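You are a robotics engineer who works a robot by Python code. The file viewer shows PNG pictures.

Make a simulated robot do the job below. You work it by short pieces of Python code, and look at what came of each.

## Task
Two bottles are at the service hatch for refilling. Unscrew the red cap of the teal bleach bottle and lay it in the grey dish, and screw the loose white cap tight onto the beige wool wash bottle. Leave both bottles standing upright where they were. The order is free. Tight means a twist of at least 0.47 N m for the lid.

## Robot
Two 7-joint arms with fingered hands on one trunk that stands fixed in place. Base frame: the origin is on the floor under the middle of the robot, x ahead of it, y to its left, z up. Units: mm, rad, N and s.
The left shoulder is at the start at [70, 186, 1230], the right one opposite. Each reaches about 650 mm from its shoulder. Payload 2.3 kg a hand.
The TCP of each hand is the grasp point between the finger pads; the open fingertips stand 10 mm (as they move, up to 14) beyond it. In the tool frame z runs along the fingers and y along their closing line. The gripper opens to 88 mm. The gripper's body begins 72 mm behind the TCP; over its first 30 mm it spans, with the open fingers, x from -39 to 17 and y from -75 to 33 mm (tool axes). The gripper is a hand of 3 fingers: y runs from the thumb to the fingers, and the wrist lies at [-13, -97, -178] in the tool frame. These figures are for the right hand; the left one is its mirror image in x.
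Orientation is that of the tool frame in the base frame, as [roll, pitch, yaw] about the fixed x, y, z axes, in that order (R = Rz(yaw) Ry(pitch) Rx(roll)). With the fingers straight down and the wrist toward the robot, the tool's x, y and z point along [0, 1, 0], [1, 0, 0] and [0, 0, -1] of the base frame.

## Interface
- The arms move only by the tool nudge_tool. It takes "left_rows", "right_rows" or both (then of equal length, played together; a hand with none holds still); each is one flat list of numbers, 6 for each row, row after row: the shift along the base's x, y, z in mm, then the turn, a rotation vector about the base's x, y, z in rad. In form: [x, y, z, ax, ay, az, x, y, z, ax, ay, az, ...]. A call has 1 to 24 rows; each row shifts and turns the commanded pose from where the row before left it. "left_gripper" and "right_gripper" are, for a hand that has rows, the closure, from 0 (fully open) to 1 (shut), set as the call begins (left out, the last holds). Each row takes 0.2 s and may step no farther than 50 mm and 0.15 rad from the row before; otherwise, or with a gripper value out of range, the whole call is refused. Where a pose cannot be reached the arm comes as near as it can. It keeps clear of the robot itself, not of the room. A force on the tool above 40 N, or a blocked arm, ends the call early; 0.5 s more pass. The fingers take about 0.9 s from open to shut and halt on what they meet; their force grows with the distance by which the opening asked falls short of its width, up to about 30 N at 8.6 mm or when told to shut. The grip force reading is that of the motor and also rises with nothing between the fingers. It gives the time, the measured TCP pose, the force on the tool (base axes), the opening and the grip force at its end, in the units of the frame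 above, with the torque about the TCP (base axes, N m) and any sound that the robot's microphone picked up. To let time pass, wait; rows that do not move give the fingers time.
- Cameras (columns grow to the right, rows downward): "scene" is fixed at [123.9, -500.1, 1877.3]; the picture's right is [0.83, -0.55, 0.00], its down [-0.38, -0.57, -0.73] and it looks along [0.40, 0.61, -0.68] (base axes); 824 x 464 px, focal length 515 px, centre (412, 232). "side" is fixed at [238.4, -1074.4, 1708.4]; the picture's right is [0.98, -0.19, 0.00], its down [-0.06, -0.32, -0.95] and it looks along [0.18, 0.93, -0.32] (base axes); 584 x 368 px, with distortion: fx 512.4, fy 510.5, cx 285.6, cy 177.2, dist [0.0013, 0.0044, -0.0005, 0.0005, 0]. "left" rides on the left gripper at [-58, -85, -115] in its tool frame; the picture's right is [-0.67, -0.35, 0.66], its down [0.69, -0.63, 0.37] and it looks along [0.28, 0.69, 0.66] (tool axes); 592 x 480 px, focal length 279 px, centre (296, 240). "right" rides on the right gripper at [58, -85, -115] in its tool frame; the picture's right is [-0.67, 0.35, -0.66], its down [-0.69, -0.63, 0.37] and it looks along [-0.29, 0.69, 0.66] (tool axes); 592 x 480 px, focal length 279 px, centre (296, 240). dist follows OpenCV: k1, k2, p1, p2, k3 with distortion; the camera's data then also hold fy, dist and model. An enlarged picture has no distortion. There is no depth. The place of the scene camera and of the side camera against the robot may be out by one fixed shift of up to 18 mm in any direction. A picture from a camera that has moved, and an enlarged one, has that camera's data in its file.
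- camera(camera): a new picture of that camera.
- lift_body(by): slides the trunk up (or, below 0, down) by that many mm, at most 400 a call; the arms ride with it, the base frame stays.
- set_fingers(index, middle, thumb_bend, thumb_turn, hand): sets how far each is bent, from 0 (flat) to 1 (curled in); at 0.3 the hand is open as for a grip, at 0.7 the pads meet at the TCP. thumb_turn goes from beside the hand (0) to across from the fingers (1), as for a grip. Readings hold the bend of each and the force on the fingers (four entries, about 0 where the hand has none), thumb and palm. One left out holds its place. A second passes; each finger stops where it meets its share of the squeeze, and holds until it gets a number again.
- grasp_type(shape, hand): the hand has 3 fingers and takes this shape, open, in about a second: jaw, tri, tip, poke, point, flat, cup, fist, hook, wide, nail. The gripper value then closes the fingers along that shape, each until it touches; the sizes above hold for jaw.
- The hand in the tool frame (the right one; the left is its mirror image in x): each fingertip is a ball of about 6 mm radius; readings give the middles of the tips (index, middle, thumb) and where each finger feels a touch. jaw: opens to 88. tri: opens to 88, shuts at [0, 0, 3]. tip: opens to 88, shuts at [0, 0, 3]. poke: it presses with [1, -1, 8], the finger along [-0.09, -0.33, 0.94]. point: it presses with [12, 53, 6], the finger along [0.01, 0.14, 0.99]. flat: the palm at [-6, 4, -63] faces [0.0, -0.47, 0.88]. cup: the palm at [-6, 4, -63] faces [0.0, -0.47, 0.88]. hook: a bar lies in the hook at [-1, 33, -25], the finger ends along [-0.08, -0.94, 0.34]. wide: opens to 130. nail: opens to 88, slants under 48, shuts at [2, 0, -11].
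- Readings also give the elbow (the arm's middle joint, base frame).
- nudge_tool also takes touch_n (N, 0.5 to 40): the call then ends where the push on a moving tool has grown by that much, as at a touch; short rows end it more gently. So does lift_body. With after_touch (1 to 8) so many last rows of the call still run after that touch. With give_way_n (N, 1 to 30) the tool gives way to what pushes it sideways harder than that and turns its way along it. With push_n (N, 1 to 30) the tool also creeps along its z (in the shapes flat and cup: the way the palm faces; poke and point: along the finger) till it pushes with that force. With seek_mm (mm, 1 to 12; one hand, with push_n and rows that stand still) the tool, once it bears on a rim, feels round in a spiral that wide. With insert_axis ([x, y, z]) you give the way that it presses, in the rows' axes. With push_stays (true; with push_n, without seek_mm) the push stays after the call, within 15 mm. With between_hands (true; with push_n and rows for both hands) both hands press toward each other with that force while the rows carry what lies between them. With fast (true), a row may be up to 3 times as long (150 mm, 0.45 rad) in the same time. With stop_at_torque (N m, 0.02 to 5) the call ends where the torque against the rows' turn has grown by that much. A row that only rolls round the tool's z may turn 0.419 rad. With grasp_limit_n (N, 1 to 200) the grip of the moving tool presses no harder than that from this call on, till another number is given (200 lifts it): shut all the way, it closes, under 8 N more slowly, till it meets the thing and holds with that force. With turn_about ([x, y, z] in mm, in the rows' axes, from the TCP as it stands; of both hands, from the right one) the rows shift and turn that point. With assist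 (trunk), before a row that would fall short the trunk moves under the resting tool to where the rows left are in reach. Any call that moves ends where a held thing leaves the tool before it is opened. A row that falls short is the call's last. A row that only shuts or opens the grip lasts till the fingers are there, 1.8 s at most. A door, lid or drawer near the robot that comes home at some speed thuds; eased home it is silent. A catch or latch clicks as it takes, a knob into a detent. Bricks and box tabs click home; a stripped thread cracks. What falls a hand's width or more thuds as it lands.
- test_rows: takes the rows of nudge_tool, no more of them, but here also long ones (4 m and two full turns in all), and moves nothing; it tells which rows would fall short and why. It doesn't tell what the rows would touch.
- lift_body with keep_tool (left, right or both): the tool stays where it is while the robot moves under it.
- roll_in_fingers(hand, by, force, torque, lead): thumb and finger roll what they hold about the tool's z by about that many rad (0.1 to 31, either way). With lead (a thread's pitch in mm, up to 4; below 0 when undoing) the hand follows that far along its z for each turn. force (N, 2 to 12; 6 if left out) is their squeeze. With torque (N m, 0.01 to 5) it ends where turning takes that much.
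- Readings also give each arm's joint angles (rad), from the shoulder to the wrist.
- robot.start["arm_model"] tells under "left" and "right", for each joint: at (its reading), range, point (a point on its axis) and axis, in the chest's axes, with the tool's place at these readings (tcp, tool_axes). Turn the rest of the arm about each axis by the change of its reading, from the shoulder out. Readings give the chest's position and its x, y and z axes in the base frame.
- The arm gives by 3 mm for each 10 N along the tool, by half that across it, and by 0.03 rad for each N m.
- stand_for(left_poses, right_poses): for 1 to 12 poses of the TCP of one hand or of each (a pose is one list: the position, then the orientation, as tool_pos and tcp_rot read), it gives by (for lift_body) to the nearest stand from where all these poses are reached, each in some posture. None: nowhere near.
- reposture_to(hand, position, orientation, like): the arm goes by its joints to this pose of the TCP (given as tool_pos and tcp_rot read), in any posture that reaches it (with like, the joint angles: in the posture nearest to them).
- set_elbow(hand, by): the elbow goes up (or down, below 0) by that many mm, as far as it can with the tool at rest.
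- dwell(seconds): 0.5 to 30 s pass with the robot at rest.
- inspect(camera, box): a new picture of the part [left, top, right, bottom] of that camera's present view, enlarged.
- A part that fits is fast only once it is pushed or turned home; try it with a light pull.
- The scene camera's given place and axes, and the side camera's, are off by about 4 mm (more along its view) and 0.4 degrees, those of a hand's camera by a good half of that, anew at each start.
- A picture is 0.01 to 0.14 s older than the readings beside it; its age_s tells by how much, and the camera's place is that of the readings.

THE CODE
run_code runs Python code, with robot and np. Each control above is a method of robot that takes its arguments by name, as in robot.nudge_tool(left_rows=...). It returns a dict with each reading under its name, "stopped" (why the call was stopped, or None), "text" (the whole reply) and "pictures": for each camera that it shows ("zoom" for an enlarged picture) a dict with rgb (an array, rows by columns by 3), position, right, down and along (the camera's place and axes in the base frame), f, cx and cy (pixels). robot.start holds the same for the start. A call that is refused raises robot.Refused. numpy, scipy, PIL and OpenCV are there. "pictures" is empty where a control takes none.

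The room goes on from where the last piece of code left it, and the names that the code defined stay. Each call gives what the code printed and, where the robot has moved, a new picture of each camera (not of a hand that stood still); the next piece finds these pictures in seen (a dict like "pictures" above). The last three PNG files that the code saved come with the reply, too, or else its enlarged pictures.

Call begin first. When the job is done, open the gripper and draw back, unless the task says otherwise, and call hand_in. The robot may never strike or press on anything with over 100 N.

Request:
begin()

```text
The code runs in /workdir/runs/start0.
time: 0.0
left_tool_pos: [348.9, 254.9, 1434.6]
left_tcp_rot: [-3.141, 0.0, 1.57]
left_wrist_force: [-0.2, -0.9, -0.1]
left_ft_torque: [0.02, 0.01, 0.0]
left_finger_gap: 87.4
left_grasp_force: 0.2
left_shape: jaw
left_bend: [0.3, 0.3, 0.3, 0.97]
left_finger forces: [0.1, 0.1, 0.0, 0.1, 0.0, 0.1]
left_fingertips: [[-5.5, 48.7, 1.6], [9.5, 49.6, 3.4], [0.1, -50.3, 1.1]]
left_joint angles: [2.89, 0.464, 0.977, 0.677, -1.005, -1.88, 0.122]
left_elbow: [134.1, 270.9, 1431.4]
right_tool_pos: [243.2, -305.0, 1403.3]
right_tcp_rot: [-3.14, 0.001, 1.571]
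right_wrist_force: [0.4, -0.8, 0.5]
right_ft_torque: [-0.01, 0.01, 0.0]
right_finger_gap: 87.4
right_grasp_force: 0.1
right_shape: jaw
right_bend: [0.3, 0.3, 0.3, 0.97]
right_finger forces: [0.1, 0.0, 0.0, 0.0, 0.1, 0.1]
right_fingertips: [[4.8, 48.8, 1.8], [-9.2, 50.2, 3.5], [0.0, -50.5, 0.2]]
right_joint angles: [2.965, -0.251, -1.534, 1.265, 0.902, -1.911, -1.119]
right_elbow: [112.9, -150.6, 1453.5]
trunk travel left (down, up): [-788.0, 52.0]
chest position: [4.0, 0.9, 1230.9]
chest axes: [[1.0, -0.0004, -0.0026], [0.0004, 1.0, -0.0004], [0.0026, 0.0004, 1.0]]
at 0 s; pictures: scene, right, left, side
```

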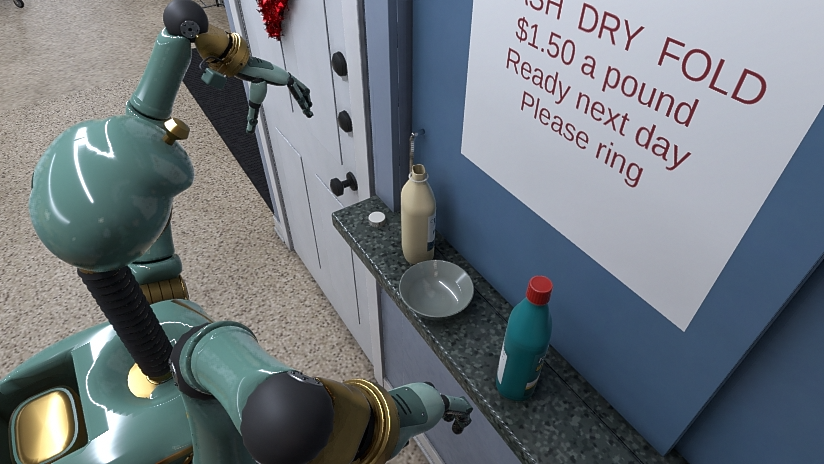

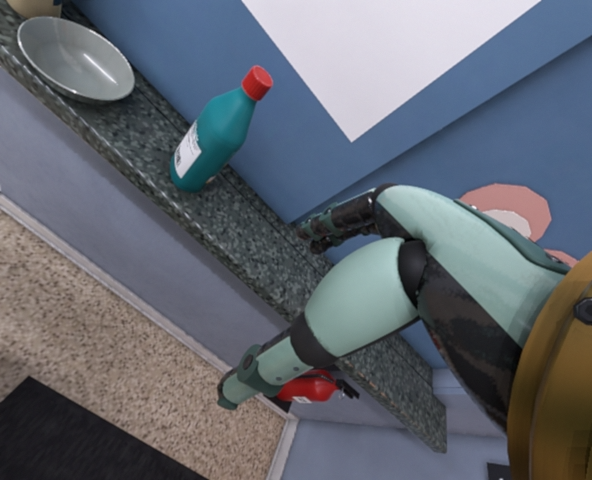

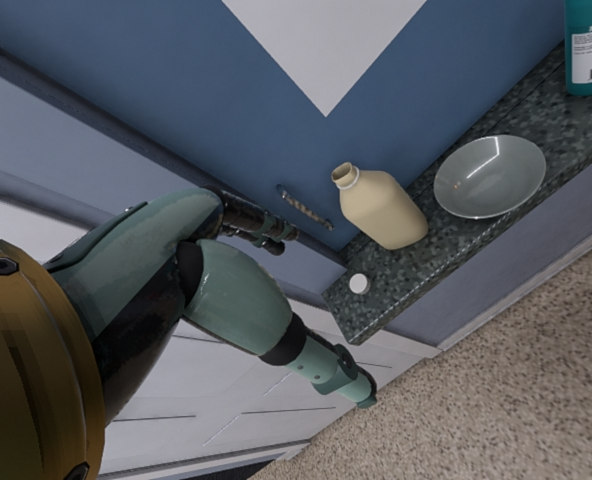

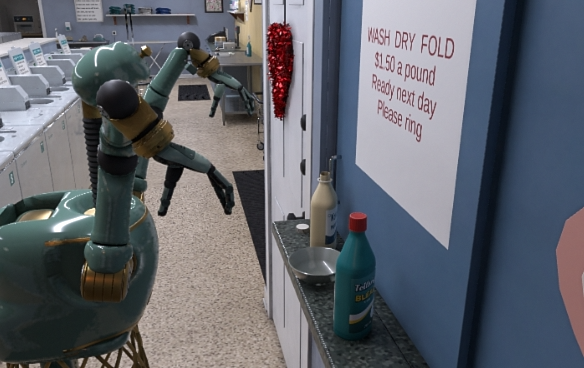

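```python
import json
print(robot.start.keys())
print(json.dumps(robot.start['arm_model'], default=lambda x: np.asarray(x).tolist()))
for k,v in robot.start['pictures'].items():
    print(k, {kk:(np.round(vv,4).tolist() if kk not in('rgb','model') else None) for kk,vv in v.items()})
from PIL import Image
z1=robot.inspect(camera='scene', box=[330,120,510,330])
z2=robot.inspect(camera='scene', box=[460,250,620,420])
z3=robot.inspect(camera='side', box=[250,150,430,360])
print(z1['text'])
```

```text
dict_keys(['stopped', 'text', 'time', 'left_tool_pos', 'left_tcp_rot', 'left_wrist_force', 'left_ft_torque', 'left_finger_gap', 'left_grasp_force', 'left_shape', 'left_bend', 'left_finger forces', 'left_fingertips', 'left_joint angles', 'left_elbow', 'right_tool_pos', 'right_tcp_rot', 'right_wrist_force', 'right_ft_torque', 'right_finger_gap', 'right_grasp_force', 'right_shape', 'right_bend', 'right_finger forces', 'right_fingertips', 'right_joint angles', 'right_elbow', 'trunk travel left (down, up)', 'chest position', 'chest axes', 'pictures', 'arm_model'])
{"left": {"at": [2.89114, 0.46356, 0.97721, 0.67701, -1.00566, -1.88024, 0.12182], "range": [[-1.15192, 2.96706], [-0.40143, 2.56563], [-2.56563, 2.56563], [0.03491, 2.51327], [-2.86234, 2.86234], [-2.00713, 2.00713], [-3.00197, 3.00197]], "point": [[66.8, 131.7, -0.1], [66.8, 185.4, 0.0], [81.9, 216.1, 59.5], [131.6, 270.5, 203.5], [161.8, 282.4, 267.1], [243.4, 265.7, 384.2], [276.7, 265.8, 340.4]], "axis": [[0.0, -1.0, -0.0004], [-0.9694, -0.0001, 0.2454], [-0.2195, -0.4468, -0.8673], [0.7422, 0.5005, -0.4456], [-0.5677, 0.1163, -0.815], [-0.0968, -0.9925, -0.0742], [-0.6058, -0.0004, 0.7956]], "slides": [false, false, false, false, false, false, false], "tcp": [341.1, 253.1, 206.8], "tool_axes": [[0.0, 1.0, 0.0005], [1.0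, -0.0001, 0.005], [0.005, 0.0005, -1.0]]}, "right": {"at": [2.96514, -0.25115, -1.53467, 1.26501, 0.90164, -1.91096, -1.11928], "range": [[-1.15192, 2.96706], [-0.40143, 2.56563], [-2.56563, 2.56563], [0.03491, 2.51327], [-2.86234, 2.86234], [-2.00713, 2.00713], [-3.00197, 3.00197]], "point": [[66.8, -132.8, -0.2], [66.8, -186.5, -0.2], [78.3, -169.5, 65.3], [107.0, -152.0, 223.6], [118.6, -197.2, 277.6], [136.6, -319.1, 351.5], [169.9, -319.1, 307.7]], "axis": [[0.0, -1.0, -0.0004], [0.9849, 0.0001, -0.173], [0.1675, 0.248, 0.9542], [0.9827, 0.0351, -0.1817], [0.1254, -0.8485, 0.5141], [-0.7164, -0.4359, -0.5448], [0.6052, 0.0004, -0.7961]], "slides": [false, false, false, false, false, false, false], "tcp": [234.2, -306.3, 174.1], "tool_axes": [[0.0001, 1.0, 0.0005], [1.0, -0.0001, 0.0042], [0.0042, 0.0005, -1.0]]}}
scene {'position': [123.9, -500.1, 1877.3], 'right': [0.8343, -0.5513, 0.0], 'down': [-0.3762, -0.5692, -0.7311], 'along': [0.403, 0.6099, -0.6823], 'f': 514.6, 'cx': 412.0, 'cy': 232.0, 'age_s': 0.056, 'rgb': None}
right {'position': [156.2, -247.1, 1518.2], 'right': [0.349, -0.6693, 0.656], 'down': [-0.6305, -0.6856, -0.3641], 'along': [0.6933, -0.2865, -0.6612], 'f': 278.7, 'cx': 296.0, 'cy': 240.0, 'age_s': 0.055, 'rgb': None}
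left {'position': [263.4, 195.6, 1550.7], 'right': [-0.3472, -0.6704, -0.6559], 'down': [-0.6294, 0.685, -0.367], 'along': [0.6952, 0.2854, -0.6597], 'f': 278.7, 'cx': 296.0, 'cy': 240.0, 'age_s': 0.022, 'rgb': None}
side {'position': [238.4, -1074.4, 1708.4], 'right': [0.9824, -0.187, 0.0], 'down': [-0.0606, -0.3183, -0.946], 'along': [0.1769, 0.9294, -0.324], 'f': 512.4, 'cx': 285.6, 'cy': 177.2, 'fy': 510.5, 'dist': [0.0013, 0.0044, -0.0005, 0.0005, 0.0], 'model': None, 'age_s': 0.05, 'rgb': None}
2.21 times; it has an f, cx and cy of its own
at 0 s; pictures: 002_zoom.png, 003_zoom.png, 004_zoom.png
```

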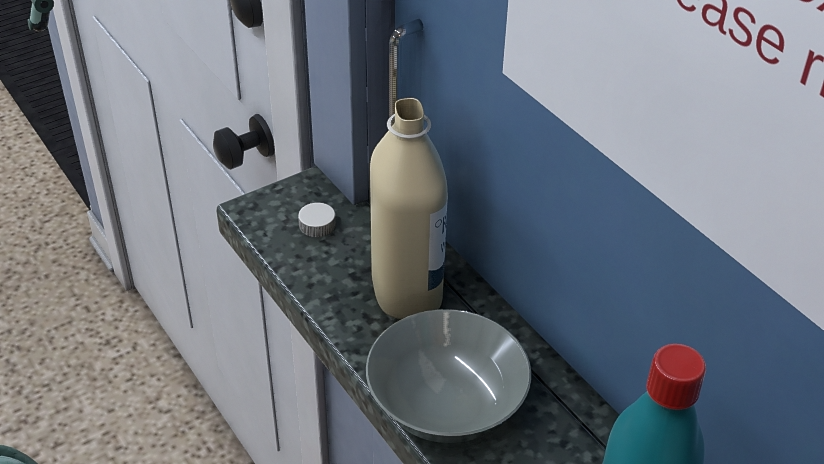

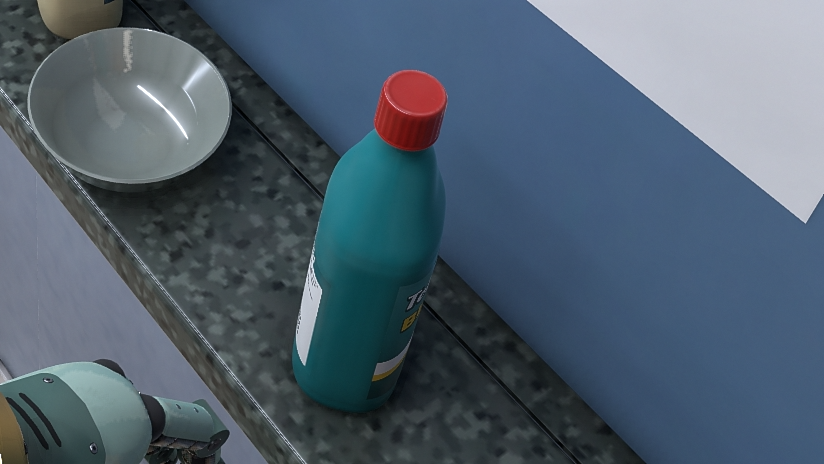

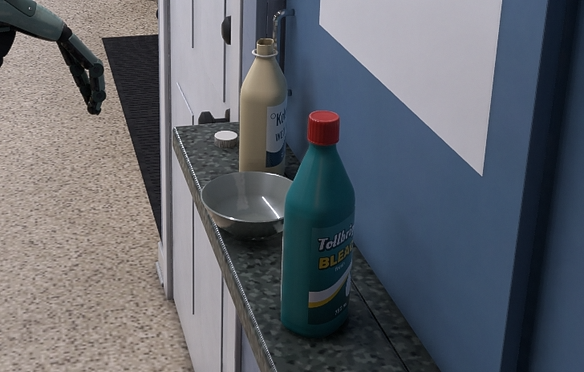

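```python
from scipy.spatial.transform import Rotation as Rot
import cv2
def ray(p,u,v):
    d=np.array(p['along'])+np.array(p['right'])*(u-p['cx'])/p['f']+np.array(p['down'])*(v-p['cy'])/p.get('fy',p['f'])
    return np.array(p['position'],float), d/np.linalg.norm(d)
def tri(*obs):
    A=np.zeros((3,3));b=np.zeros(3);rs=[]
    for p,u,v in obs:
        o,d=ray(p,u,v);M=np.eye(3)-np.outer(d,d);A+=M;b+=M@o;rs.append((o,M))
    x=np.linalg.solve(A,b)
    return np.round(x,1),[round(float(np.linalg.norm(M@(x-o))),1) for o,M in rs]
def onz(p,u,v,z):
    o,d=ray(p,u,v);return np.round(o+d*(z-o[2])/d[2],1)
def proj(p,X):
    d=np.array(X,float)-np.array(p['position']);z=d@np.array(p['along'])
    return np.array([p['cx']+p['f']*(d@np.array(p['right']))/z, p['cy']+p.get('fy',p['f'])*(d@np.array(p['down']))/z])
Z1,Z2,Z3=[z['pictures']['zoom'] for z in (z1,z2,z3)]
S0=robot.start['pictures']
L1=robot.inspect(camera='left', box=[290,150,450,310])['pictures']['zoom']
L2=robot.inspect(camera='left', box=[420,0,592,230])['pictures']['zoom']
R1=robot.inspect(camera='right', box=[130,50,320,210])['pictures']['zoom']
print('redcap',tri((Z1,679,361),(Z2,414,92),(Z3,324,115),(S0['right'],261,76)))
print('whitecap',tri((Z1,317,214),(Z3,226,134),(S0['left'],358,284)))
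print('neck',tri((Z1,409,107),(Z3,266,42),(S0['left'],342,171)))
print('corner',tri((Z1,218,206),(Z3,174,128),(S0['left'],351,343)))
print('dish',tri((Z1,448,372),(Z2,129,105),(S0['left'],490,177),(S0['right'],76,59)))
```

```text
redcap (array([ 558.5, -178.9, 1305.9]), [6.6, 6.8, 3.0, 11.6])
whitecap (array([ 564.1,  333.6, 1053.7]), [7.6, 4.7, 3.4])
neck (array([ 593.8,  195.9, 1268.2]), [5.0, 4.4, 1.9])
corner (array([ 485.9,  420.6, 1035.8]), [6.9, 3.8, 3.3])
dish (array([ 534.4,   46.7, 1089.3]), [8.5, 8.6, 4.6, 17.1])
at 0 s; pictures: 005_zoom.png, 006_zoom.png, 007_zoom.png
```

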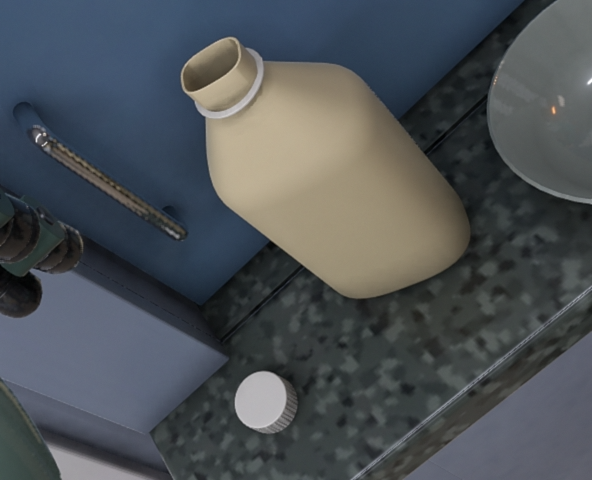

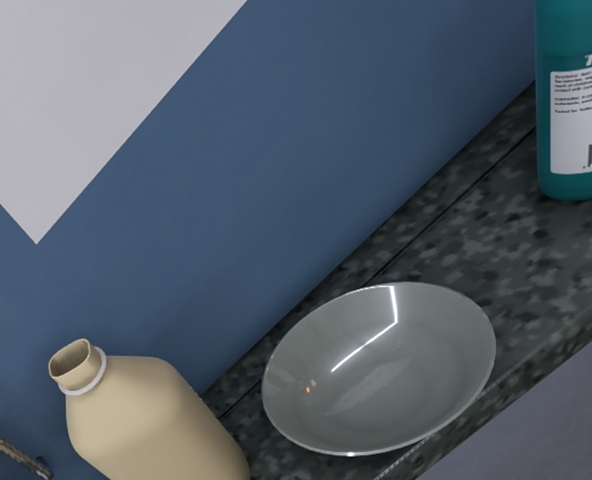

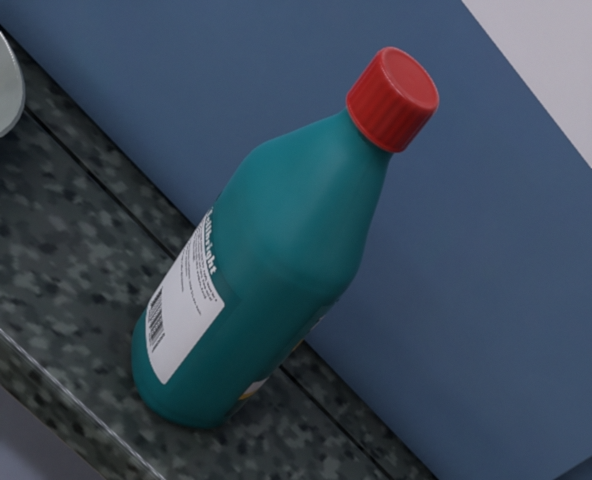

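```python
AM=robot.start['arm_model']
def fk(h,q,full=False):
    m=AM[h];T=np.eye(4);pts=[]
    for i in range(7):
        a=np.array(m['axis'][i],float);a/=np.linalg.norm(a);p=np.array(m['point'][i],float)
        pts.append(T[:3,:3]@p+T[:3,3])
        R=Rot.from_rotvec(a*(q[i]-m['at'][i])).as_matrix()
        Ti=np.eye(4);Ti[:3,:3]=R;Ti[:3,3]=p-R@p
        T=T@Ti
    P=T[:3,:3]@np.array(m['tcp'])+T[:3,3];R=T[:3,:3]@np.array(m['tool_axes']).T
    return (P,R,np.array(pts)) if full else (P,R)
def rpy(R): return Rot.from_matrix(R).as_euler('xyz').tolist()
def Rm(e): return Rot.from_euler('xyz',e).as_matrix()
def down(yaw_deg):
    # fingers down; tool y points along yaw (0 = +x)
    a=np.radians(yaw_deg);y=np.array([np.cos(a),np.sin(a),0]);z=np.array([0,0,-1.]);return np.column_stack([np.cross(y,z),y,z])
def side(h,yaw_deg,pitch_deg=0):
    # tool z along yaw, dipped by pitch; index on top
    a=np.radians(yaw_deg);b=np.radians(pitch_deg)
    z=np.array([np.cos(a)*np.cos(b),np.sin(a)*np.cos(b),-np.sin(b)])
    y=np.array([np.sin(a),-np.cos(a),0])*(1 if h=='right' else -1)
    return np.column_stack([np.cross(y,z),y,z])
def pose(p,R): return [float(v) for v in p]+rpy(R)
tests={'R on red':dict(right_poses=[pose([558,-179,1292],down(0))]),
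'L on beige':dict(left_poses=[pose([594,196,1268],down(0))]),
'L on beige near':dict(left_poses=[pose([530,196,1268],down(0))]),
'L on white':dict(left_poses=[pose([564,334,1048],down(15))]),
'L holds teal':dict(left_poses=[pose([558,-179,1160],side('left',-60))]),
'R holds beige':dict(right_poses=[pose([594,186,1160],side('right',65))]),
'R holds beige near':dict(right_poses=[pose([530,186,1160],side('right',75))]),
'both teal':dict(right_poses=[pose([558,-179,1292],down(0))],left_poses=[pose([558,-179,1160],side('left',-60))]),
'both beige near':dict(left_poses=[pose([530,196,1268],down(0))],right_poses=[pose([530,186,1160],side('right',75))]),
}
for k,v in tests.items():
    try: print(k, robot.stand_for(**v)['text'])
    except Exception as e: print(k,'ERR',e)
for h in ('left','right'):
    P,R,pts=fk(h,robot.start[h+'_joint angles'],True)
    print(h,np.linalg.norm(pts[3]-pts[1]),np.linalg.norm(pts[5]-pts[3]),R.T@(pts[5]-P))
# wall
print('poster corner L',tri((Z1,503,72),(L2,36,244),(S0['side'],356,163)))
print('poster corner R',tri((Z2,806,222),(Z3,483,176),(S0['right'],352,141)))
```

```text
code3:31: UserWarning: Gimbal lock detected. Setting third angle to zero since it is not possible to uniquely determine all angles.
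  'L holds teal':dict(left_poses=[pose([558,-179,1160],side('left',-60))]),
code3:32: UserWarning: Gimbal lock detected. Setting third angle to zero since it is not possible to uniquely determine all angles.
  'R holds beige':dict(right_poses=[pose([594,186,1160],side('right',65))]),
code3:33: UserWarning: Gimbal lock detected. Setting third angle to zero since it is not possible to uniquely determine all angles.
  'R holds beige near':dict(right_poses=[pose([530,186,1160],side('right',75))]),
code3:34: UserWarning: Gimbal lock detected. Setting third angle to zero since it is not possible to uniquely determine all angles.
  'both teal':dict(right_poses=[pose([558,-179,1292],down(0))],left_poses=[pose([558,-179,1160],side('left',-60))]),
code3:35: UserWarning: Gimbal lock detected. Setting third angle to zero since it is not possible to uniquely determine all angles.
  'both beige near':dict(left_poses=[pose([530,196,1268],down(0))],right_poses=[pose([530,186,1160],side('right',75))]),
R on red by: None
L on beige by: None
L on beige near by: None
L on white by: 0.0
L holds teal by: -100.0
R holds beige by: None
R holds beige near by: -100.0
both teal by: None
both beige near by: None
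left 229.89845699801333 212.54356992820962 [  12.6886927   -96.81427121 -177.88219155]
right 229.98419518977062 212.50171674731408 [ -12.72106067  -96.85364492 -177.81631629]
poster corner L (array([ 665.6,  154.7, 1305.6]), [6.2, 3.2, 4.8])
poster corner R (array([ 663.9, -346.7, 1306.2]), [8.9, 2.5, 9.8])
at 0 s; pictures: scene, side
```

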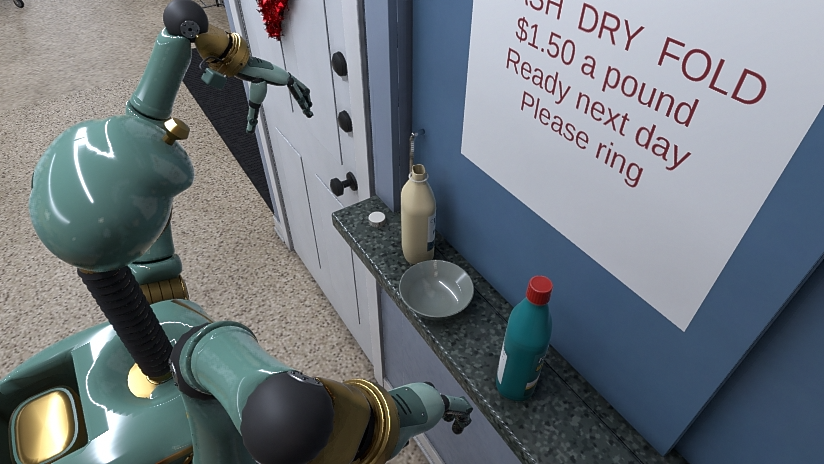

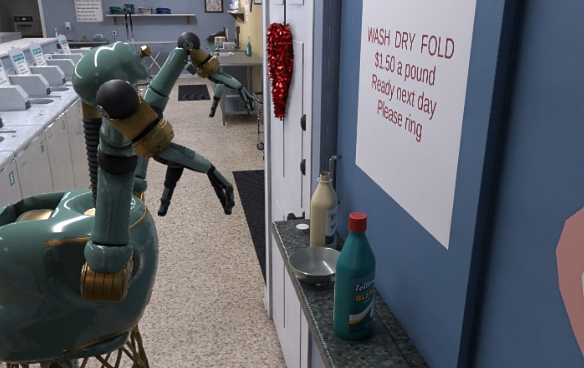

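```python
import warnings; warnings.filterwarnings('ignore')
from scipy.optimize import least_squares
ST=dict(robot.start)
def chest(st=None):
    st=st or ST
    return np.array(st['chest position'],float), np.array(st['chest axes'],float).T
def ik(h,P,R,cz=None,q0=None,n=12,seed=0):
    c,C=chest()
    if cz is not None: c=np.array([c[0],c[1],cz])
    Pl=C.T@(np.array(P,float)-c);Rl=C.T@R
    rg=np.array(AM[h]['range']);mid=rg.mean(1);half=(rg[:,1]-rg[:,0])/2
    rng=np.random.default_rng(seed);out=[]
    for k in range(n if q0 is None else 1):
        qi=np.clip(q0,rg[:,0]+1e-3,rg[:,1]-1e-3) if q0 is not None else mid+half*rng.uniform(-.9,.9,7)
        ref=qi if q0 is not None else mid
        def f(q):
            p,r=fk(h,q)
            return np.r_[p-Pl,200*Rot.from_matrix(r@Rl.T).as_rotvec(),(0.5*(q-ref) if q0 is not None else 1.0*((q-mid)/half)**3)]
        s=least_squares(f,qi,bounds=(rg[:,0],rg[:,1]),max_nfev=60)
        e=np.linalg.norm(s.fun[:6]);mg=np.min(half-abs(s.x-mid))
        _,_,pts=fk(h,s.x,True)
        out.append((round(e,1),round(mg,2),np.round(s.x,2),np.round(C@pts[3]+c),np.round(C@pts[5]+c)))
    out.sort(key=lambda t:(t[0]>1.5,t[0] if t[0]>1.5 else -t[1]))
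    return out
for name,h,P,R in [('R red','right',[558,-179,1292],down(0)),('R red near','right',[530,-179,1292],down(0)),('L beige','left',[594,196,1268],down(0)),('L beige near','left',[530,196,1268],down(0)),('L white','left',[564,334,1048],down(15)),
   ('L holds teal','left',[558,-179,1160],side('left',-60)),('R holds beige','right',[594,186,1160],side('right',65)),('R holds beige near','right',[530,186,1160],side('right',70))]:
    for cz in (1231,1280):
        print(name,cz,ik(h,P,R,cz,n=6)[0])
t=robot.test_rows(right_rows=[558-243.2,-179+305,1292-1403.3,0,0,0]);print(t['text'])
t=robot.test_rows(left_rows=[530-348.9,196-254.9,1268-1434.6,0,0,0]);print(t['text'])
```

```text
R red 1231 (np.float64(10.8), np.float64(0.17), array([ 2.14,  0.11,  1.36,  0.21, -1.38, -1.42,  0.1 ]), array([ 267., -189., 1351.]), array([ 448., -192., 1462.]))
R red 1280 (np.float64(0.0), np.float64(0.56), array([ 2.18,  0.25,  0.97,  0.59, -1.06, -1.22,  0.26]), array([ 263., -224., 1399.]), array([ 461., -192., 1470.]))
R red near 1231 (np.float64(0.0), np.float64(0.56), array([ 2.31,  0.25,  0.98,  0.6 , -1.04, -1.34,  0.25]), array([ 246., -225., 1374.]), array([ 433., -192., 1470.]))
R red near 1280 (np.float64(0.0), np.float64(0.7), array([ 2.27,  0.44,  1.08,  0.99, -1.26, -1.21,  0.48]), array([ 243., -265., 1410.]), array([ 433., -192., 1470.]))
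L beige 1231 (np.float64(24.9), np.float64(0.01), array([ 2.02, -0.05, -1.7 ,  0.21, -1.4 ,  1.32,  2.99]), array([ 276.,  197., 1334.]), array([ 466.,  207., 1429.]))
L beige 1280 (np.float64(10.9), np.float64(0.02), array([ 1.96, -0.05, -1.4 ,  0.21, -1.7 ,  1.24,  2.98]), array([ 285.,  197., 1363.]), array([ 483.,  208., 1439.]))
L beige near 1231 (np.float64(0.0), np.float64(0.66), array([ 2.3 ,  0.4 ,  1.04,  0.82, -1.16, -1.27,  0.34]), array([ 241.,  257., 1368.]), array([ 433.,  209., 1446.]))
L beige near 1280 (np.float64(0.0), np.float64(0.73), array([ 2.24,  0.53,  1.08,  1.1 , -1.32, -1.16,  0.51]), array([ 240.,  285., 1400.]), array([ 433.,  209., 1446.]))
L white 1231 (np.float64(0.0), np.float64(0.83), array([ 1.65,  0.74,  1.34,  0.87, -1.7 , -0.89,  0.49]), array([ 255.,  323., 1241.]), array([ 467.,  321., 1226.]))
L white 1280 (np.float64(0.0), np.float64(0.78), array([ 1.53,  0.71,  1.33,  0.82, -1.71, -0.77,  0.52]), array([ 259.,  318., 1267.]), array([ 467.,  321., 1226.]))
L holds teal 1231 (np.float64(0.0), np.float64(0.16), array([ 1.37, -0.24,  1.46,  0.9 , -0.29,  0.78,  0.24]), array([ 283.,  109., 1185.]), array([ 385.,  -73., 1147.]))
L holds teal 1280 (np.float64(0.0), np.float64(0.09), array([ 1.22, -0.31,  1.46,  0.71, -0.53,  0.71,  0.39]), array([ 268.,   94., 1205.]), array([ 385.,  -73., 1147.]))
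R holds beige 1231 (np.float64(6.7), np.float64(0.0), array([ 1.35, -0.4 ,  1.57,  0.4 , -0.57,  0.36,  0.43]), array([ 267.,  -75., 1186.]), array([ 426.,   61., 1150.]))
R holds beige 1280 (np.float64(17.0), np.float64(0.0), array([ 1.23, -0.4 ,  1.57,  0.37, -0.84,  0.37,  0.64]), array([ 261.,  -75., 1213.]), array([ 419.,   55., 1157.]))
R holds beige near 1231 (np.float64(0.0), np.float64(0.29), array([ 1.39, -0.11,  1.43,  1.12, -0.33,  0.7 ,  0.29]), array([ 292., -138., 1188.]), array([ 378.,   52., 1147.]))
R holds beige near 1280 (np.float64(0.0), np.float64(0.25), array([ 1.24, -0.16,  1.43,  0.97, -0.57,  0.65,  0.42]), array([ 280., -128., 1204.]), array([ 378.,   52., 1147.]))
right hand would fall short: row 1 (row 1: the arm would meet the robot's body; short by 289.0 mm and 0.0 rad; the last pose is in reach with the trunk moved by 50.0 mm; with assist the robot looks for a place from which the rows are in reach)
right fingertips at the last pose, as now bent (base frame): [[604.0, -175.0, 1290.0], [605.0, -189.0, 1289.0], [505.0, -180.0, 1291.0]]
every row is in reach
left fingertips at the last pose, as now bent (base frame): [[577.0, 190.0, 1267.0], [578.0, 204.0, 1266.0], [478.0, 195.0, 1268.0]]
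at 0 s; pictures: scene, side
```

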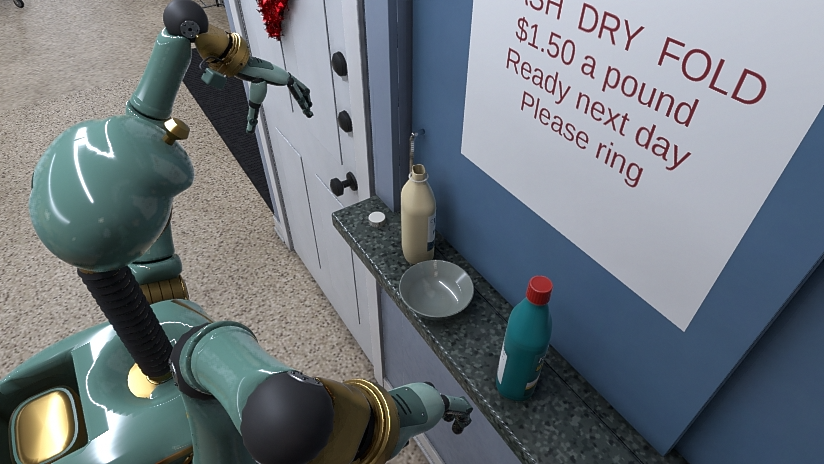

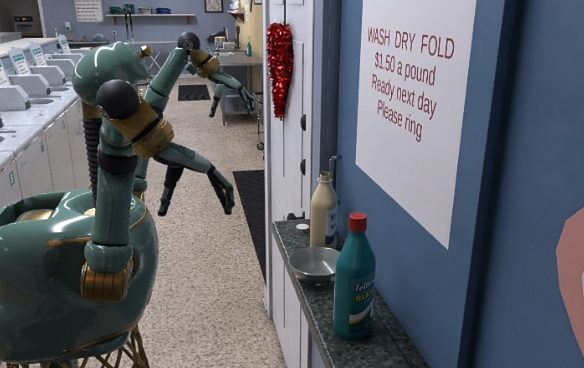

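```python
def upd(r):
    for k,v in r.items():
        if k not in('pictures','text'): ST[k]=v
    return r
def show(r,hs=('left','right')):
    print('t',r.get('time'),'stopped:',r.get('stopped'),'chest',r.get('chest position'))
    for h in hs:
        print(h,'pos',r[h+'_tool_pos'],'rot',r[h+'_tcp_rot'],'F',r[h+'_wrist_force'],'T',r[h+'_ft_torque'],'gap',r[h+'_finger_gap'],'g',r[h+'_grasp_force'],'\n    q',r[h+'_joint angles'],'el',r[h+'_elbow'],'ff',r[h+'_finger forces'],'tips',r[h+'_fingertips'])
    known=('time','left_','right_','trunk travel','chest')
    ex=[l for l in r['text'].split('\n') if not l.startswith(known) or 'touch' in l]
    if ex: print('EXTRA',ex)
r=upd(robot.lift_body(by=48));print(r['text'])
s=ik('right',[340,-270,1430],down(0),n=8)
for x in s: print(x)
```

```text
time: 1.2
left_tool_pos: [348.8, 254.6, 1483.3]
left_tcp_rot: [-3.139, 0.002, 1.57]
left_wrist_force: [0.6, 0.5, -0.1]
left_ft_torque: [0.01, -0.05, -0.02]
left_finger_gap: 87.4
left_grasp_force: 0.1
left_shape: jaw
left_bend: [0.3, 0.3, 0.3, 0.97]
left_finger forces: [0.0, 0.0, 0.0, 0.1, 0.0, 0.0]
left_fingertips: [[-5.5, 48.7, 1.6], [9.5, 49.6, 3.4], [0.1, -50.3, 1.1]]
left_joint angles: [2.896, 0.463, 0.96, 0.679, -0.991, -1.874, 0.12]
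left_elbow: [135.6, 267.8, 1481.0]
right_tool_pos: [242.9, -305.4, 1450.9]
right_tcp_rot: [-3.14, 0.003, 1.571]
right_wrist_force: [0.0, 0.4, 0.3]
right_ft_torque: [0.0, -0.05, 0.0]
right_finger_gap: 87.5
right_grasp_force: 0.1
right_shape: jaw
right_bend: [0.3, 0.3, 0.3, 0.97]
right_finger forces: [0.0, 0.0, 0.1, 0.0, 0.0, 0.1]
right_fingertips: [[4.8, 48.8, 1.8], [-9.2, 50.2, 3.5], [0.0, -50.5, 0.2]]
right_joint angles: [2.962, -0.251, -1.536, 1.264, 0.904, -1.911, -1.119]
right_elbow: [113.9, -151.2, 1499.8]
trunk travel left (down, up): [-836.0, 4.0]
chest position: [3.5, 0.8, 1278.1]
chest axes: [[1.0, 0.0, -0.0025], [0.0, 1.0, -0.0007], [0.0025, 0.0007, 1.0]]
(np.float64(0.0), np.float64(0.11), array([ 2.78,  0.84,  1.37,  1.24, -1.29, -1.9 ,  0.41]), array([ 135., -341., 1434.]), array([ 243., -283., 1608.]))
(np.float64(0.0), np.float64(0.11), array([ 2.78,  0.84,  1.37,  1.24, -1.29, -1.9 ,  0.41]), array([ 135., -341., 1434.]), array([ 243., -283., 1608.]))
(np.float64(0.0), np.float64(0.06), array([ 2.71, -0.34, -1.48,  1.24, -1.99,  1.79,  2.21]), array([ 166., -132., 1480.]), array([ 243., -283., 1608.]))
(np.float64(0.0), np.float64(0.06), array([ 2.71, -0.34, -1.48,  1.24, -1.99,  1.79,  2.21]), array([ 166., -132., 1480.]), array([ 243., -283., 1608.]))
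(np.float64(44.5), np.float64(0.0), array([ 2.69,  0.23, -0.42,  0.17, -2.86,  2.01,  2.83]), array([ 185., -246., 1468.]), array([ 285., -299., 1648.]))
(np.float64(94.5), np.float64(0.0), array([ 2.61,  0.17, -0.38,  0.03, -2.86,  2.01, -3.  ]), array([ 202., -232., 1460.]), array([ 296., -261., 1649.]))
(np.float64(106.2), np.float64(0.0), array([-0.52,  2.57,  2.57,  0.03, -2.47,  2.01,  2.69]), array([ 179., -321., 1429.]), array([ 259., -429., 1593.]))
(np.float64(141.5), np.float64(0.0), array([ 0.34,  2.57,  2.57,  1.44, -2.86,  1.21,  2.36]), array([  27., -321., 1459.]), array([ 196., -443., 1499.]))
at 1 s; pictures: scene, right, left, side
```

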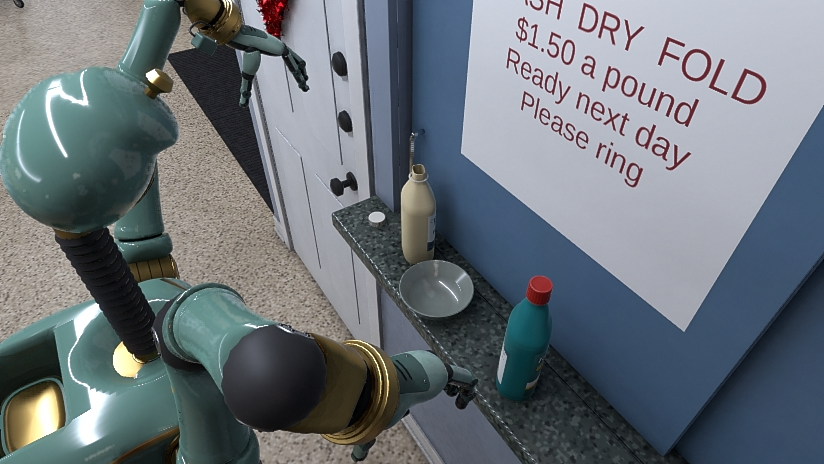

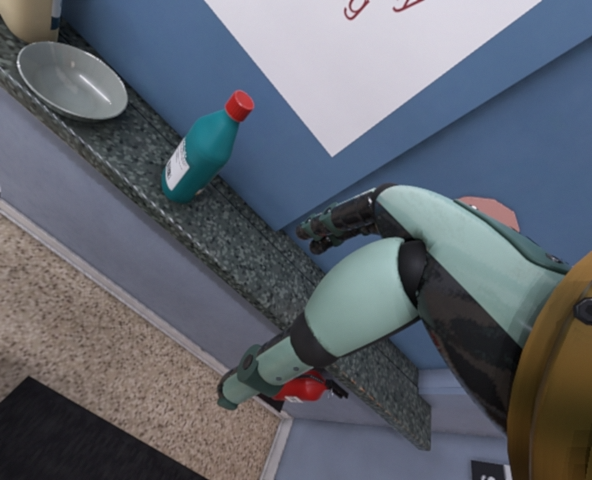

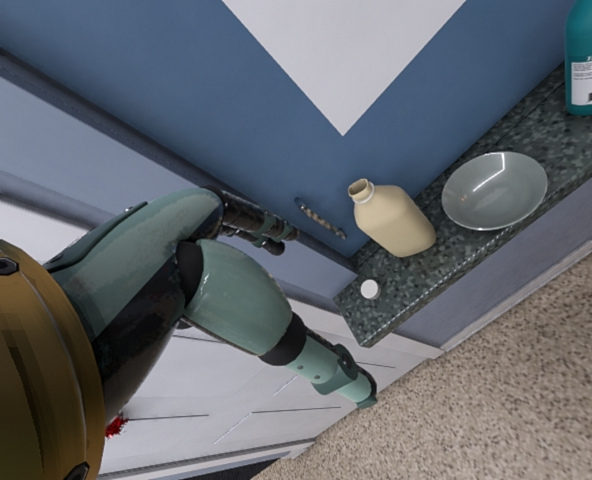

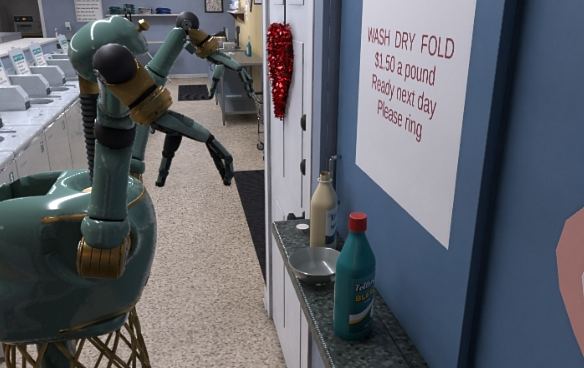

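```python
V={'L':[S0['left'],seen['left']],'R':[S0['right'],seen['right']]}
s=ik('right',[370,-290,1400],down(-10),q0=[2.7,0.8,1.3,1.2,-1.3,-1.7,0.4])[0];print(s)
r=upd(robot.reposture_to(hand='right',position=[370,-290,1400],orientation=rpy(down(-10)),like=s[2].tolist()));show(r)
```

```text
(np.float64(0.0), np.float64(0.22), array([ 2.75,  0.88,  1.24,  1.33, -1.37, -1.79,  0.53]), array([ 139., -349., 1425.]), array([ 272., -286., 1578.]))
t 5.7 stopped: None chest [3.6, -1.1, 1278.1]
left pos [348.4, 251.8, 1483.7] rot [-3.139, 0.0, 1.57] F [0.0, 0.2, -0.9] T [0.0, 0.01, 0.04] gap 87.4 g 0.0 
    q [2.901, 0.464, 0.96, 0.686, -0.991, -1.876, 0.124] el [136.6, 271.8, 1483.6] ff [0.1, 0.0, 0.0, 0.0, 0.0, 0.0] tips [[-5.5, 48.7, 1.6], [9.5, 49.6, 3.4], [0.1, -50.3, 1.1]]
right pos [369.9, -289.4, 1399.7] rot [-3.141, 0.003, 1.396] F [-0.1, 0.3, 0.2] T [0.0, 0.0, -0.01] gap 87.5 g 0.0 
    q [2.833, 0.869, 1.122, 1.344, -1.304, -1.745, 0.532] el [127.1, -348.1, 1429.7] ff [0.0, 0.1, 0.1, 0.0, 0.0, 0.0] tips [[4.8, 48.8, 1.8], [-9.2, 50.2, 3.5], [0.0, -50.5, 0.2]]
at 6 s; pictures: scene, right, side
```

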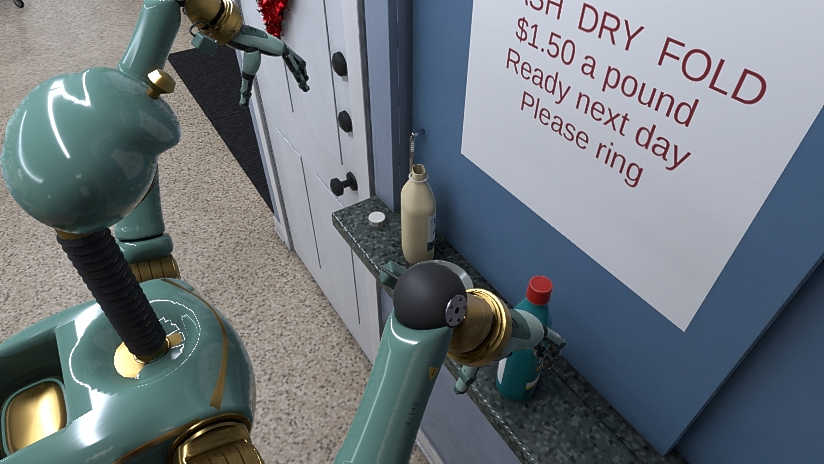

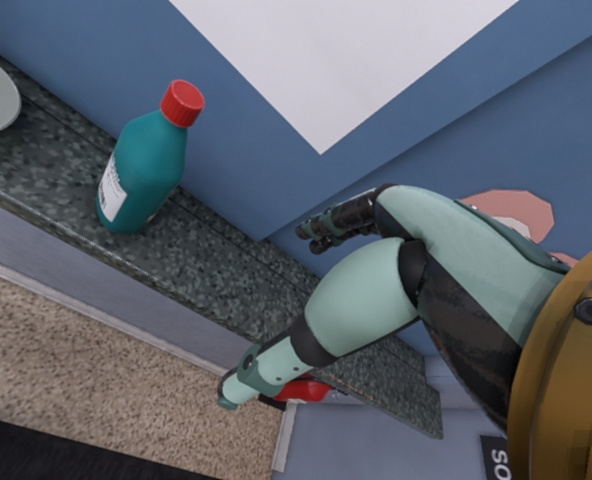

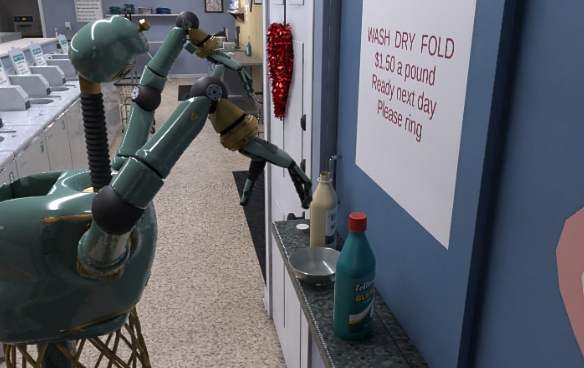

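```python
V['R'].append(seen['right'])
def cur(h): return np.array(ST[h+'_tool_pos'],float),Rm(ST[h+'_tcp_rot'])
def mkrows(P0,R0,P,R,step=25,astep=0.1,n=None):
    d=np.array(P,float)-P0;w=Rot.from_matrix(R@R0.T).as_rotvec()
    n=n or max(1,int(np.ceil(max(np.linalg.norm(d)/step,np.linalg.norm(w)/astep))))
    return [list(map(float,np.r_[d,w]/n))]*n
def flat(rows): return [float(x) for r in rows for x in r]
def go(h,P=None,R=None,step=25,astep=0.1,test=True,quiet=False,**kw):
    P0,R0=cur(h)
    P=P0 if P is None else P;R=R0 if R is None else R
    rows=mkrows(P0,R0,P,R,step,astep)
    assert len(rows)<=24,len(rows)
    if test:
        t=robot.test_rows(**{h+'_rows':flat(rows)})['text']
        if 'every row is in reach' not in t:
            print('TEST:',t);raise RuntimeError('not in reach')
    r=upd(robot.nudge_tool(**{h+'_rows':flat(rows)},**kw))
    if not quiet or r['stopped']: show(r,(h,))
    if r['stopped'] and not ('touch_n' in kw or 'stop_at_torque' in kw): raise RuntimeError('stopped: '+str(r['stopped']))
    return r
def pic(c): return robot.camera(camera=c)['pictures'][c]
def zoom(c,X,half=60):
    p=pic(c);u,v=proj(p,X);H,W=p['rgb'].shape[:2]
    hw=half*W/H
    l=int(np.clip(u-hw,0,W-2*hw));t=int(np.clip(v-half,0,H-2*half))
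    return robot.inspect(camera=c,box=[l,t,int(l+2*hw),int(t+2*half)])['pictures']['zoom']
def save(p,name): Image.fromarray(np.asarray(p['rgb'] if isinstance(p,dict) else p).astype('uint8')).save(name+'.png')
R2=zoom('right',[558,-179,1230],110)
go('right',[460,-150,1360],down(0))
R3=zoom('right',[558,-179,1230],130)
go('left',[440,290,1330],down(0))
L3=zoom('left',[594,230,1150],130)
```

```text
t 8.3 stopped: None chest [5.4, 0.6, 1278.5]
right pos [460.9, -151.2, 1360.4] rot [-3.138, -0.005, 1.568] F [-1.3, -0.8, 0.4] T [0.01, 0.01, -0.02] gap 87.5 g 0.0 
    q [2.501, 0.494, 1.21, 1.203, -1.255, -1.456, 0.649] el [204.0, -277.8, 1443.5] ff [0.1, 0.0, 0.0, 0.0, 0.0, 0.0] tips [[4.8, 48.8, 1.8], [-9.2, 50.2, 3.5], [0.0, -50.5, 0.2]]
EXTRA ["right joints allow a turn about the tool's z of: [1.047, -1.047]"]
t 11.0 stopped: None chest [5.2, 0.8, 1279.2]
left pos [437.9, 289.0, 1330.3] rot [-3.139, 0.002, 1.57] F [0.6, 0.4, -0.3] T [-0.05, 0.0, 0.01] gap 87.4 g 0.0 
    q [2.697, 0.885, 0.902, 1.372, -1.216, -1.36, 0.349] el [151.5, 348.4, 1418.8] ff [0.0, 0.0, 0.0, 0.0, 0.0, 0.1] tips [[-5.5, 48.7, 1.6], [9.5, 49.6, 3.4], [0.1, -50.3, 1.1]]
EXTRA ["left joints allow a turn about the tool's z of: [0.873, -1.745]"]
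at 11 s; pictures: scene, right, left, side, 026_zoom.png, 030_zoom.png, 034_zoom.png
```

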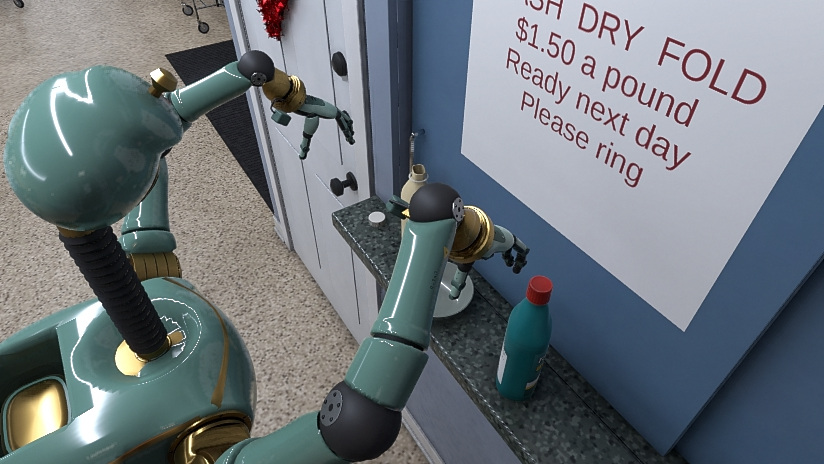

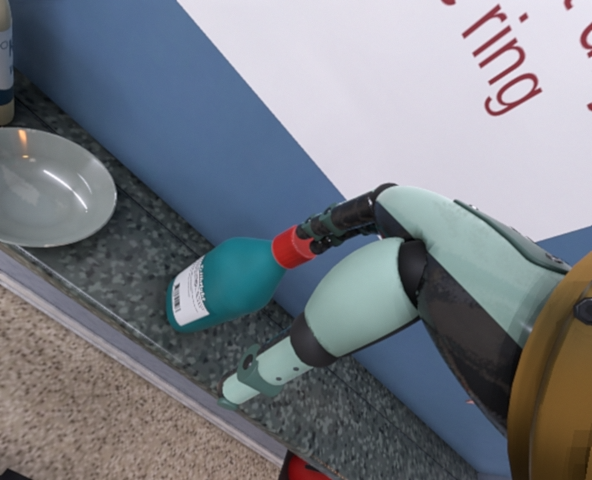

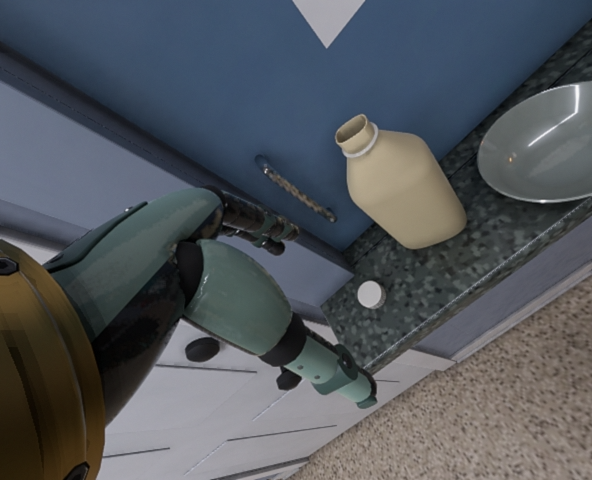

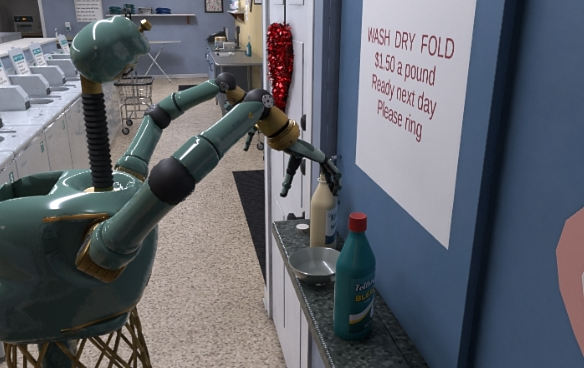

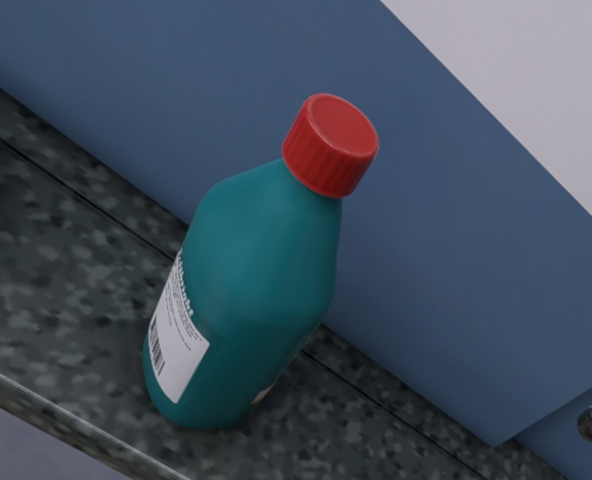

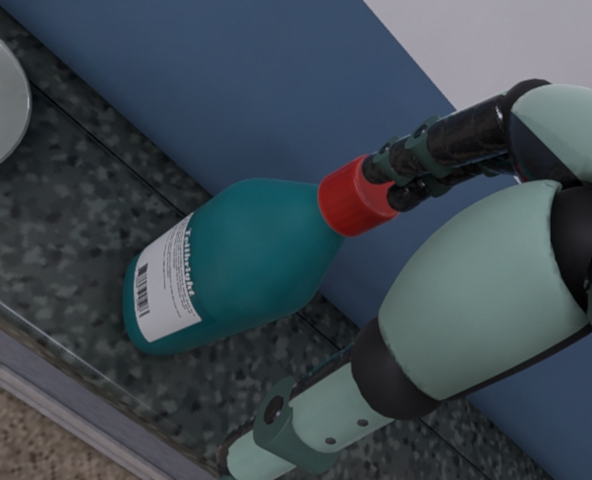

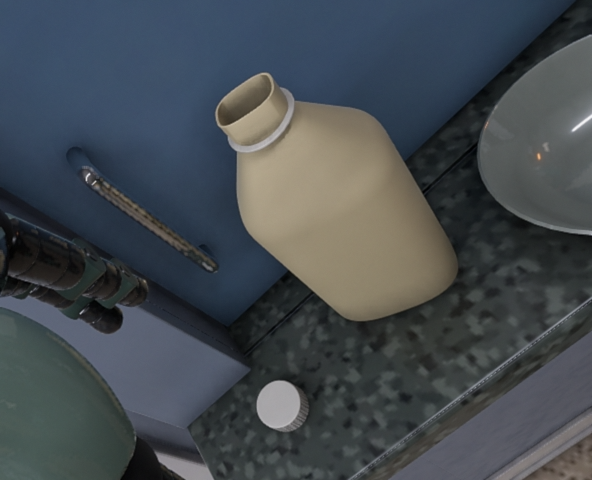

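```python
V['R'].append(seen['right']);V['L'].append(seen['left'])
go('left',[400,330,1380],down(0),quiet=True)
go('right',[420,-20,1370],down(-25),quiet=True)
R4=zoom('right',[558,-179,1230],110);V['R'].append(pic('right'))
go('right',[440,10,1340],down(45),quiet=True)
R5=zoom('right',[594,196,1180],110);V['R'].append(pic('right'))
go('right',[400,-180,1380],down(0),quiet=True)
go('left',[500,240,1370],down(0))
L4=zoom('left',[594,210,1180],120);V['L'].append(pic('left'))
```

```text
t 21.6 stopped: None chest [5.8, -0.5, 1278.5]
left pos [502.9, 237.8, 1373.4] rot [-3.141, -0.003, 1.576] F [0.9, 0.0, 0.9] T [0.0, 0.02, 0.01] gap 87.4 g 0.0 
    q [2.449, 0.41, 0.955, 0.648, -1.028, -1.44, 0.14] el [219.5, 258.5, 1437.1] ff [0.0, 0.0, 0.0, 0.0, 0.1, 0.0] tips [[-5.5, 48.7, 1.6], [9.5, 49.6, 3.4], [0.1, -50.3, 1.1]]
EXTRA ["left joints allow a turn about the tool's z of: [0.175, -0.698]"]
at 22 s; pictures: scene, right, left, side, 041_zoom.png, 046_zoom.png, 053_zoom.png
```

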